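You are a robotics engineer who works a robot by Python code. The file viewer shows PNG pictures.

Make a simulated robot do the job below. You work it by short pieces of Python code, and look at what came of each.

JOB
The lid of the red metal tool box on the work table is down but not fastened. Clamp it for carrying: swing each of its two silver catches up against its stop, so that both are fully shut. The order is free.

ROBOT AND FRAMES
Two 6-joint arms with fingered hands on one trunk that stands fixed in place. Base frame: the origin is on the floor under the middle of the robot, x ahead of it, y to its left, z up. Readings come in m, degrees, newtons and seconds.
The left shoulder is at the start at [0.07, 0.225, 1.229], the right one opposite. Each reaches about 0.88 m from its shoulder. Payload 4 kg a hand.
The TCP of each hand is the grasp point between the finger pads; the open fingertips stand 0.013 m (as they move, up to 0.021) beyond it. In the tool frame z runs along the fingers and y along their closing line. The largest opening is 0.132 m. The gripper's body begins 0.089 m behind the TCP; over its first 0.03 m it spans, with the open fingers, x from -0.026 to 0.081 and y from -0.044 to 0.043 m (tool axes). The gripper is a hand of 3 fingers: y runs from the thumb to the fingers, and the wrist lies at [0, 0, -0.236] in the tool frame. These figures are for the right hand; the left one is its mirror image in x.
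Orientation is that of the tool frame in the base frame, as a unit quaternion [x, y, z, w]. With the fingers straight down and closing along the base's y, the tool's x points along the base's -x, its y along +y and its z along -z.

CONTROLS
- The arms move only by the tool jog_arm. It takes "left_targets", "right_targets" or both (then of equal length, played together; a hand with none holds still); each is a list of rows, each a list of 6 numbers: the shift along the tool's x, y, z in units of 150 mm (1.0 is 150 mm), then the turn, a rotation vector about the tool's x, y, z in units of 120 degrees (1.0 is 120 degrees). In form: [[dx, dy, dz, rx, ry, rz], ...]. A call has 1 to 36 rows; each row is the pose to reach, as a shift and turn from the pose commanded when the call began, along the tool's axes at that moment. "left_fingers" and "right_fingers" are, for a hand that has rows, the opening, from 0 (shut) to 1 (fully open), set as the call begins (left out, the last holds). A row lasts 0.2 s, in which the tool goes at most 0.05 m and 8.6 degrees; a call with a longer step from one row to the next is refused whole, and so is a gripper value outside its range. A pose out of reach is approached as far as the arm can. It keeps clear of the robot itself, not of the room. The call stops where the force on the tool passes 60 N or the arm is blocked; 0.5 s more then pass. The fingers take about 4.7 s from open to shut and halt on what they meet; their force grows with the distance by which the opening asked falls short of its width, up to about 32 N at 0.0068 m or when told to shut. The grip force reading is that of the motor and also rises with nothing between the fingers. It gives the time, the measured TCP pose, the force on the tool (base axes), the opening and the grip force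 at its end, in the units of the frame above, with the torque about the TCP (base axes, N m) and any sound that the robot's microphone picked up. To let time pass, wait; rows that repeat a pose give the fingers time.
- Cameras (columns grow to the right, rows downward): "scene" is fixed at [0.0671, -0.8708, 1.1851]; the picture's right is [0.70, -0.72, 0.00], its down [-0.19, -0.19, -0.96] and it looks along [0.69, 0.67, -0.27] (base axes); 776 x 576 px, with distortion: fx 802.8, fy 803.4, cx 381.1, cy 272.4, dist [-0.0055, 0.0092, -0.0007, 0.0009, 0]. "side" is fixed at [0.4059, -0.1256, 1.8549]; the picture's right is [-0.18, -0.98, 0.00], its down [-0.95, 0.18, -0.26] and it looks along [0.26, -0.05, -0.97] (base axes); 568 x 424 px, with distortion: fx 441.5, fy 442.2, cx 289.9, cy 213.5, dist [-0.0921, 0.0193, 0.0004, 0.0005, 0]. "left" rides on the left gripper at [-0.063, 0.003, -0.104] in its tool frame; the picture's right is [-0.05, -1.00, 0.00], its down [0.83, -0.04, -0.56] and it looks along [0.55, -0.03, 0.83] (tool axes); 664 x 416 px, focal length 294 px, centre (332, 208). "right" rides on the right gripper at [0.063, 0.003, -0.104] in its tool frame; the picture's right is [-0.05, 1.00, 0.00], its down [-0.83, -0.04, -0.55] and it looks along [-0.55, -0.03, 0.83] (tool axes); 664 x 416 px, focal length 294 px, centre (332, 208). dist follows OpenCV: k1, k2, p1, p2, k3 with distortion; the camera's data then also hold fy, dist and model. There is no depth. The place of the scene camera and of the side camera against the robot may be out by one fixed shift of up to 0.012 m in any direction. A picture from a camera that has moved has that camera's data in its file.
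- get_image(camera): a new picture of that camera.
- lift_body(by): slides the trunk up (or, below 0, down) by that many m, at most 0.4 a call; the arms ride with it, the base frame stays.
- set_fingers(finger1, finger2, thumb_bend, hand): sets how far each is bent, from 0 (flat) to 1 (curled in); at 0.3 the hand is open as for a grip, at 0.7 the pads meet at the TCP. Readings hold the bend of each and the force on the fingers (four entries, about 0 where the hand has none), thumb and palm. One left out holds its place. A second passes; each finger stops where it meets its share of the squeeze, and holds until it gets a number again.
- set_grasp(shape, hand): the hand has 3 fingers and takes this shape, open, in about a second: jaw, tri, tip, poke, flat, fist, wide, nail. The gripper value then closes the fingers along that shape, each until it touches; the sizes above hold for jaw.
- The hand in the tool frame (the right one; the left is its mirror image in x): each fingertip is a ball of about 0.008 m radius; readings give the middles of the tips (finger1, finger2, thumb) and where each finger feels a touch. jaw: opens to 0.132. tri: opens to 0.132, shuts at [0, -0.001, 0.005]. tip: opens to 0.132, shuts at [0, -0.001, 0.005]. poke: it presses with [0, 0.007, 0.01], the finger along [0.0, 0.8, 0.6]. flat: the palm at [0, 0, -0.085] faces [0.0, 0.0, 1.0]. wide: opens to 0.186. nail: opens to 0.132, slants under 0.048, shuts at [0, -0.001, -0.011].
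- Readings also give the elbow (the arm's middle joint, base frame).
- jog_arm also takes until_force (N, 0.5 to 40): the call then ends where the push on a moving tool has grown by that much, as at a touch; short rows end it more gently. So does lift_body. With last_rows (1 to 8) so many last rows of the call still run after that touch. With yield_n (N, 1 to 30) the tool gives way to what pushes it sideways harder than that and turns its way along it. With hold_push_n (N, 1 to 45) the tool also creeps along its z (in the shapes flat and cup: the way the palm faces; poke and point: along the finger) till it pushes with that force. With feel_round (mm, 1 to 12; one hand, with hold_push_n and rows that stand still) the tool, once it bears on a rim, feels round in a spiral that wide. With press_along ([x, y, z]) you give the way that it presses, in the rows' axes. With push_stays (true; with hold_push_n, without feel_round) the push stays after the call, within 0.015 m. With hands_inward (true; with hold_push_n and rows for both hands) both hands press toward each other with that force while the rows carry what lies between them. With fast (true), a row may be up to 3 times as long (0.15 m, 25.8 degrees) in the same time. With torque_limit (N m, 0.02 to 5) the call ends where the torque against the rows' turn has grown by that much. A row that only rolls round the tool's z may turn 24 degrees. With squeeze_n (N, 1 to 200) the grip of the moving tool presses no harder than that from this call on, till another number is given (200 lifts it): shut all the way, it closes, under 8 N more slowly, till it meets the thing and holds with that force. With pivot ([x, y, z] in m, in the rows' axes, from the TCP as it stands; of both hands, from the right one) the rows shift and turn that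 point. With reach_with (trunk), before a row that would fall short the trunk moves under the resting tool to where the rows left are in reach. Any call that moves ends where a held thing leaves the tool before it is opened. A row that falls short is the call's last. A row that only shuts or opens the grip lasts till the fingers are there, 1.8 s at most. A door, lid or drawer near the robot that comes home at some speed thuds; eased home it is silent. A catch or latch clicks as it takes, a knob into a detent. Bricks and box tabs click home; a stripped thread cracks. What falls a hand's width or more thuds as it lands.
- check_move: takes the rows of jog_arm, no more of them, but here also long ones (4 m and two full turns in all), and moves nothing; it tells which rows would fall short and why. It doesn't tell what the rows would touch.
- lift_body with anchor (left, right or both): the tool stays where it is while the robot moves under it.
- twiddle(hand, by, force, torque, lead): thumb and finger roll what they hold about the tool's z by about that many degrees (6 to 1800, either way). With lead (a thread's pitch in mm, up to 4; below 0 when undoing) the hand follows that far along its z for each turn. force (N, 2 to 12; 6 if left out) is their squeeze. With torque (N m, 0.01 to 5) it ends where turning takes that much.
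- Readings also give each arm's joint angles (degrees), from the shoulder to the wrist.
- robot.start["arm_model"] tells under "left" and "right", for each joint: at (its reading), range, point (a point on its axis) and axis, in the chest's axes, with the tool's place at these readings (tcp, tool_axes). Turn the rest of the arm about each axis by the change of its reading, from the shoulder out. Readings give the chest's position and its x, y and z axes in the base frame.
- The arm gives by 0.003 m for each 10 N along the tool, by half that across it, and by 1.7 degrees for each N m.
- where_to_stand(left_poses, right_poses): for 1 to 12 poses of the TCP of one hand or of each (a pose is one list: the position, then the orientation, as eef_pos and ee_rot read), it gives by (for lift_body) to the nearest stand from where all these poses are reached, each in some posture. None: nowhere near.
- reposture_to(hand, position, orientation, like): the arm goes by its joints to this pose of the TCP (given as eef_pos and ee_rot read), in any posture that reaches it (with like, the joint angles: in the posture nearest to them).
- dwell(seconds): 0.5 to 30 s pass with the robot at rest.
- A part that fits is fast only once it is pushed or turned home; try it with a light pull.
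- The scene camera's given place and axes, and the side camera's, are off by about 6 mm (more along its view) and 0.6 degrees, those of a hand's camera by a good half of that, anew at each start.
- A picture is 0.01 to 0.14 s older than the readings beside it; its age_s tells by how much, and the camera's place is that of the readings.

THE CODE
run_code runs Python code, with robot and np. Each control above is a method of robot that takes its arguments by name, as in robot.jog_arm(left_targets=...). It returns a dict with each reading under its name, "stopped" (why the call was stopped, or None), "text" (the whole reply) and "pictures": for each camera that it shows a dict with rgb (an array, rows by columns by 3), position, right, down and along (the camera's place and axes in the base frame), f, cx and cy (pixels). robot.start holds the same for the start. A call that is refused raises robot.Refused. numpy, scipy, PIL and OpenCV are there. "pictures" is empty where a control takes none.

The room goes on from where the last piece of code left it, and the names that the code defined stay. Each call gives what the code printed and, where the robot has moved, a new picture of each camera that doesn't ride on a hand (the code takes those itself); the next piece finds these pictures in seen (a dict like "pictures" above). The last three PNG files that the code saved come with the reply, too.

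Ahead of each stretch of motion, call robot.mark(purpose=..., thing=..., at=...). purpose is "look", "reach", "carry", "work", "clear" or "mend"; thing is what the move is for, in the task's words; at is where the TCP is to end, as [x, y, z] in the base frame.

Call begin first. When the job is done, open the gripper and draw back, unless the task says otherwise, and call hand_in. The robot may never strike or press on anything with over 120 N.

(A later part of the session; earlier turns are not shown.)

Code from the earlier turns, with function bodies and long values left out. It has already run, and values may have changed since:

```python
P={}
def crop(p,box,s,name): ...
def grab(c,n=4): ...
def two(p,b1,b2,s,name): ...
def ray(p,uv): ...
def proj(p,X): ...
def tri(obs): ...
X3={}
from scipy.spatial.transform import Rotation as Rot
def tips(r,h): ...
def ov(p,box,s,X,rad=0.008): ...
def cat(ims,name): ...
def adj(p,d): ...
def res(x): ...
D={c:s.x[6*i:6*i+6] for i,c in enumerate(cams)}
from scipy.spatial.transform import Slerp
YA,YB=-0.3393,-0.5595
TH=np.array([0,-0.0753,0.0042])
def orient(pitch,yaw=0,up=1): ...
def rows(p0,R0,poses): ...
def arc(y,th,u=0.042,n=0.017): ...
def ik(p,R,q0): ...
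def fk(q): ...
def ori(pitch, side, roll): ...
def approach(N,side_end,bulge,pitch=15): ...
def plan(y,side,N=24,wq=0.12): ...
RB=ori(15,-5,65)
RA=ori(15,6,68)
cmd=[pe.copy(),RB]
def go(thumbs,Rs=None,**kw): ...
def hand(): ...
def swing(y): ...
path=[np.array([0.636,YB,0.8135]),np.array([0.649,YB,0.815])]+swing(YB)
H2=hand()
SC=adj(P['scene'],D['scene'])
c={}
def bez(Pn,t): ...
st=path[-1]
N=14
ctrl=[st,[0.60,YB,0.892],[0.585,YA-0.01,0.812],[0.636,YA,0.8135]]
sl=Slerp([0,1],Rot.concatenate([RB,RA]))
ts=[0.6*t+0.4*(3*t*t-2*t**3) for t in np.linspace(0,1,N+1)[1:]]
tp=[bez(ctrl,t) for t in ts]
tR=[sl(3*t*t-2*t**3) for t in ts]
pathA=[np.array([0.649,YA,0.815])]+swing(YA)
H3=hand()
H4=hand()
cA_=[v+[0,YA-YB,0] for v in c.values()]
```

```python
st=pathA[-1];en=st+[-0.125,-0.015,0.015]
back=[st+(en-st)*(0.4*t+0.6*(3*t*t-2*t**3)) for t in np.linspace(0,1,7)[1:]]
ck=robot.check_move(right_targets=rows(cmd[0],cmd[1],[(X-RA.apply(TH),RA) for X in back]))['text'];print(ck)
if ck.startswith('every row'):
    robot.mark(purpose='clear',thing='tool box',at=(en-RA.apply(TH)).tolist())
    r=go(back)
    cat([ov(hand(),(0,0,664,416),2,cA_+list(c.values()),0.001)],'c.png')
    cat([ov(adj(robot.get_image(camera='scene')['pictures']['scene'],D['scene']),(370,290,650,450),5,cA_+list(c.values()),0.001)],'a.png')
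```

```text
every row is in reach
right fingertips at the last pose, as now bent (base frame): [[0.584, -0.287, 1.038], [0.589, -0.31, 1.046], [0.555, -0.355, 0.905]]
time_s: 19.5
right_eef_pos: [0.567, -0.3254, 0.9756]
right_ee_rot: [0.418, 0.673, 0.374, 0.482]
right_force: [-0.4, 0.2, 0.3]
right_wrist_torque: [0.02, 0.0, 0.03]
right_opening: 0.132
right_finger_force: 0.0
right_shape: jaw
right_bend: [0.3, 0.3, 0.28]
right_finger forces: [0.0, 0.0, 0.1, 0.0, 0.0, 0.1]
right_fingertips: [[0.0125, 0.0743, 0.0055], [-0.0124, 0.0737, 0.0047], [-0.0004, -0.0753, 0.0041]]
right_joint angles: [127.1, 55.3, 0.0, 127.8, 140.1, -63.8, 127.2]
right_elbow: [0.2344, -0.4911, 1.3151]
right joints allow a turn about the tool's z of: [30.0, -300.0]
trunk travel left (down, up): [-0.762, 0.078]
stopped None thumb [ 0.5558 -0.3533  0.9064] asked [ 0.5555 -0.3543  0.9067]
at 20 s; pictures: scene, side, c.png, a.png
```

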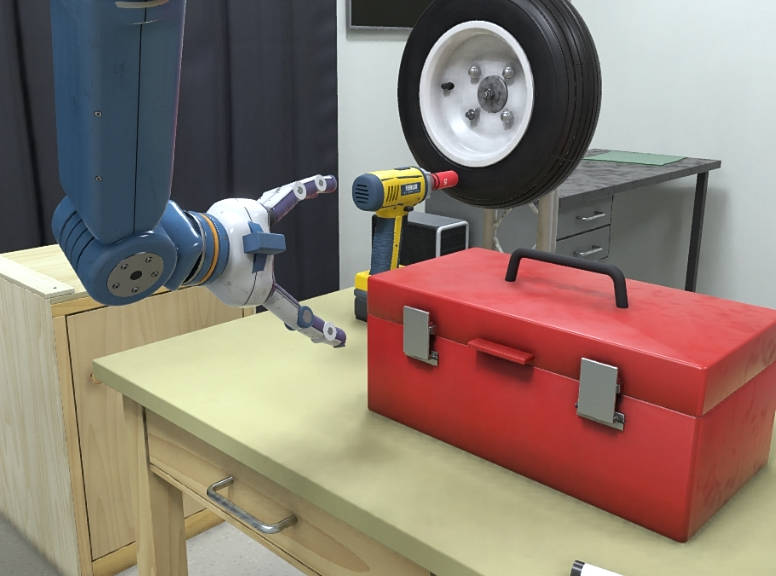

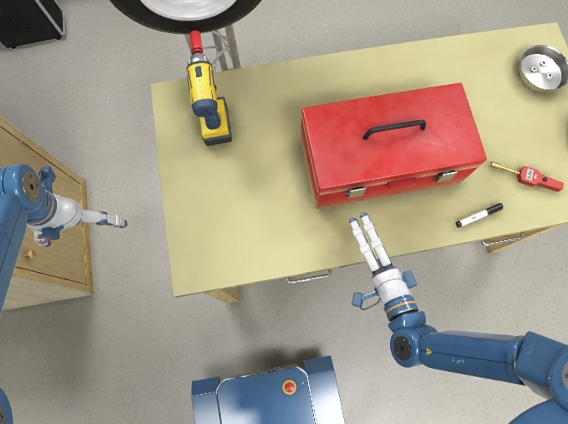

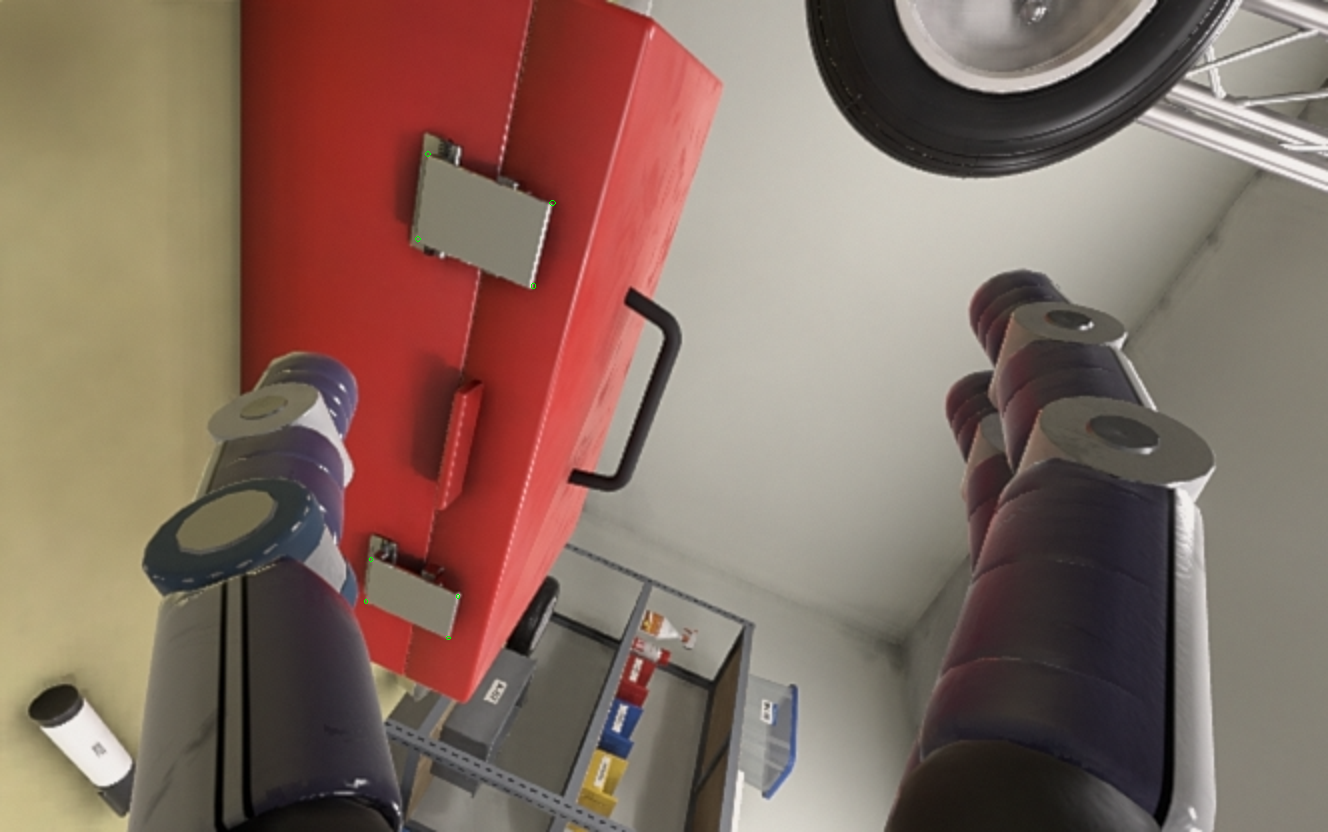

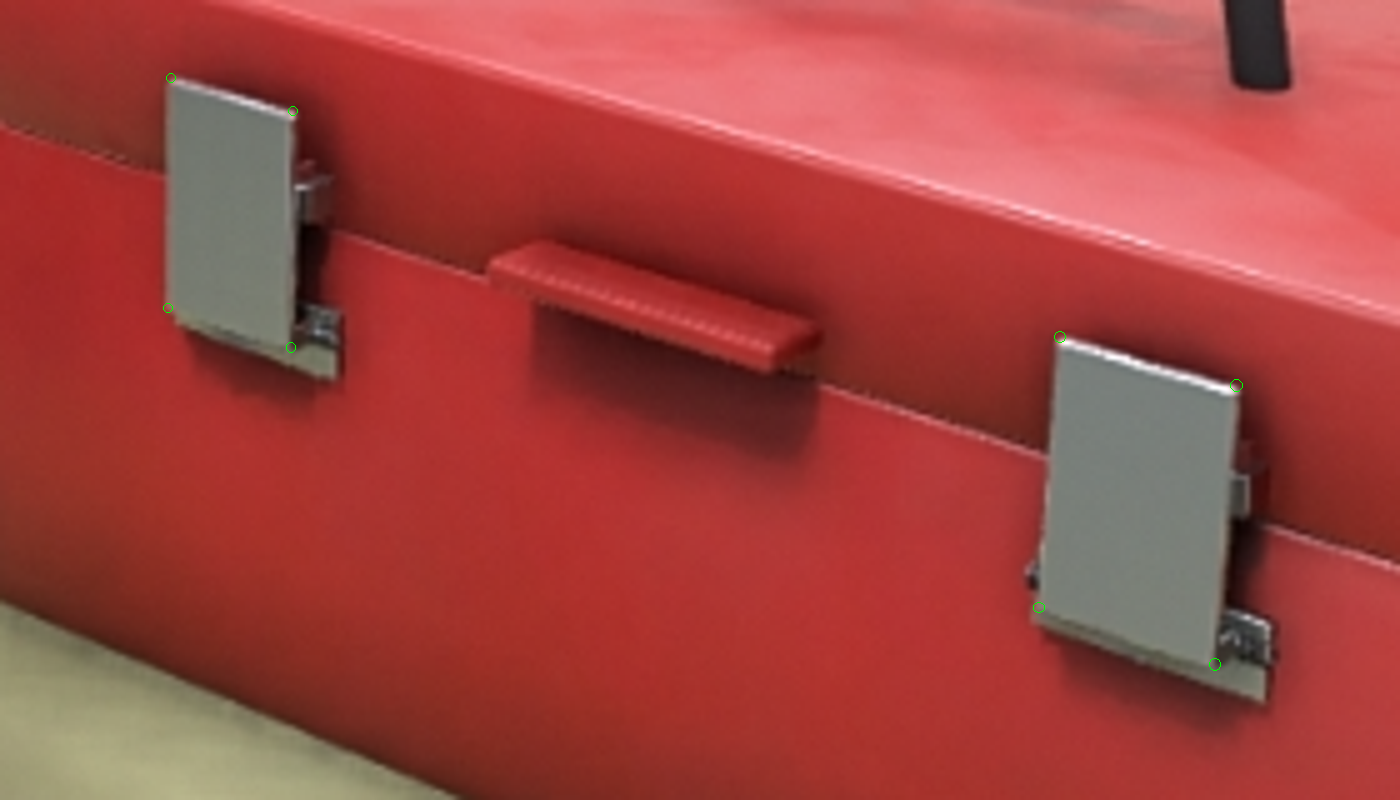

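Request:
hand_in()

```text
Handed in.
```

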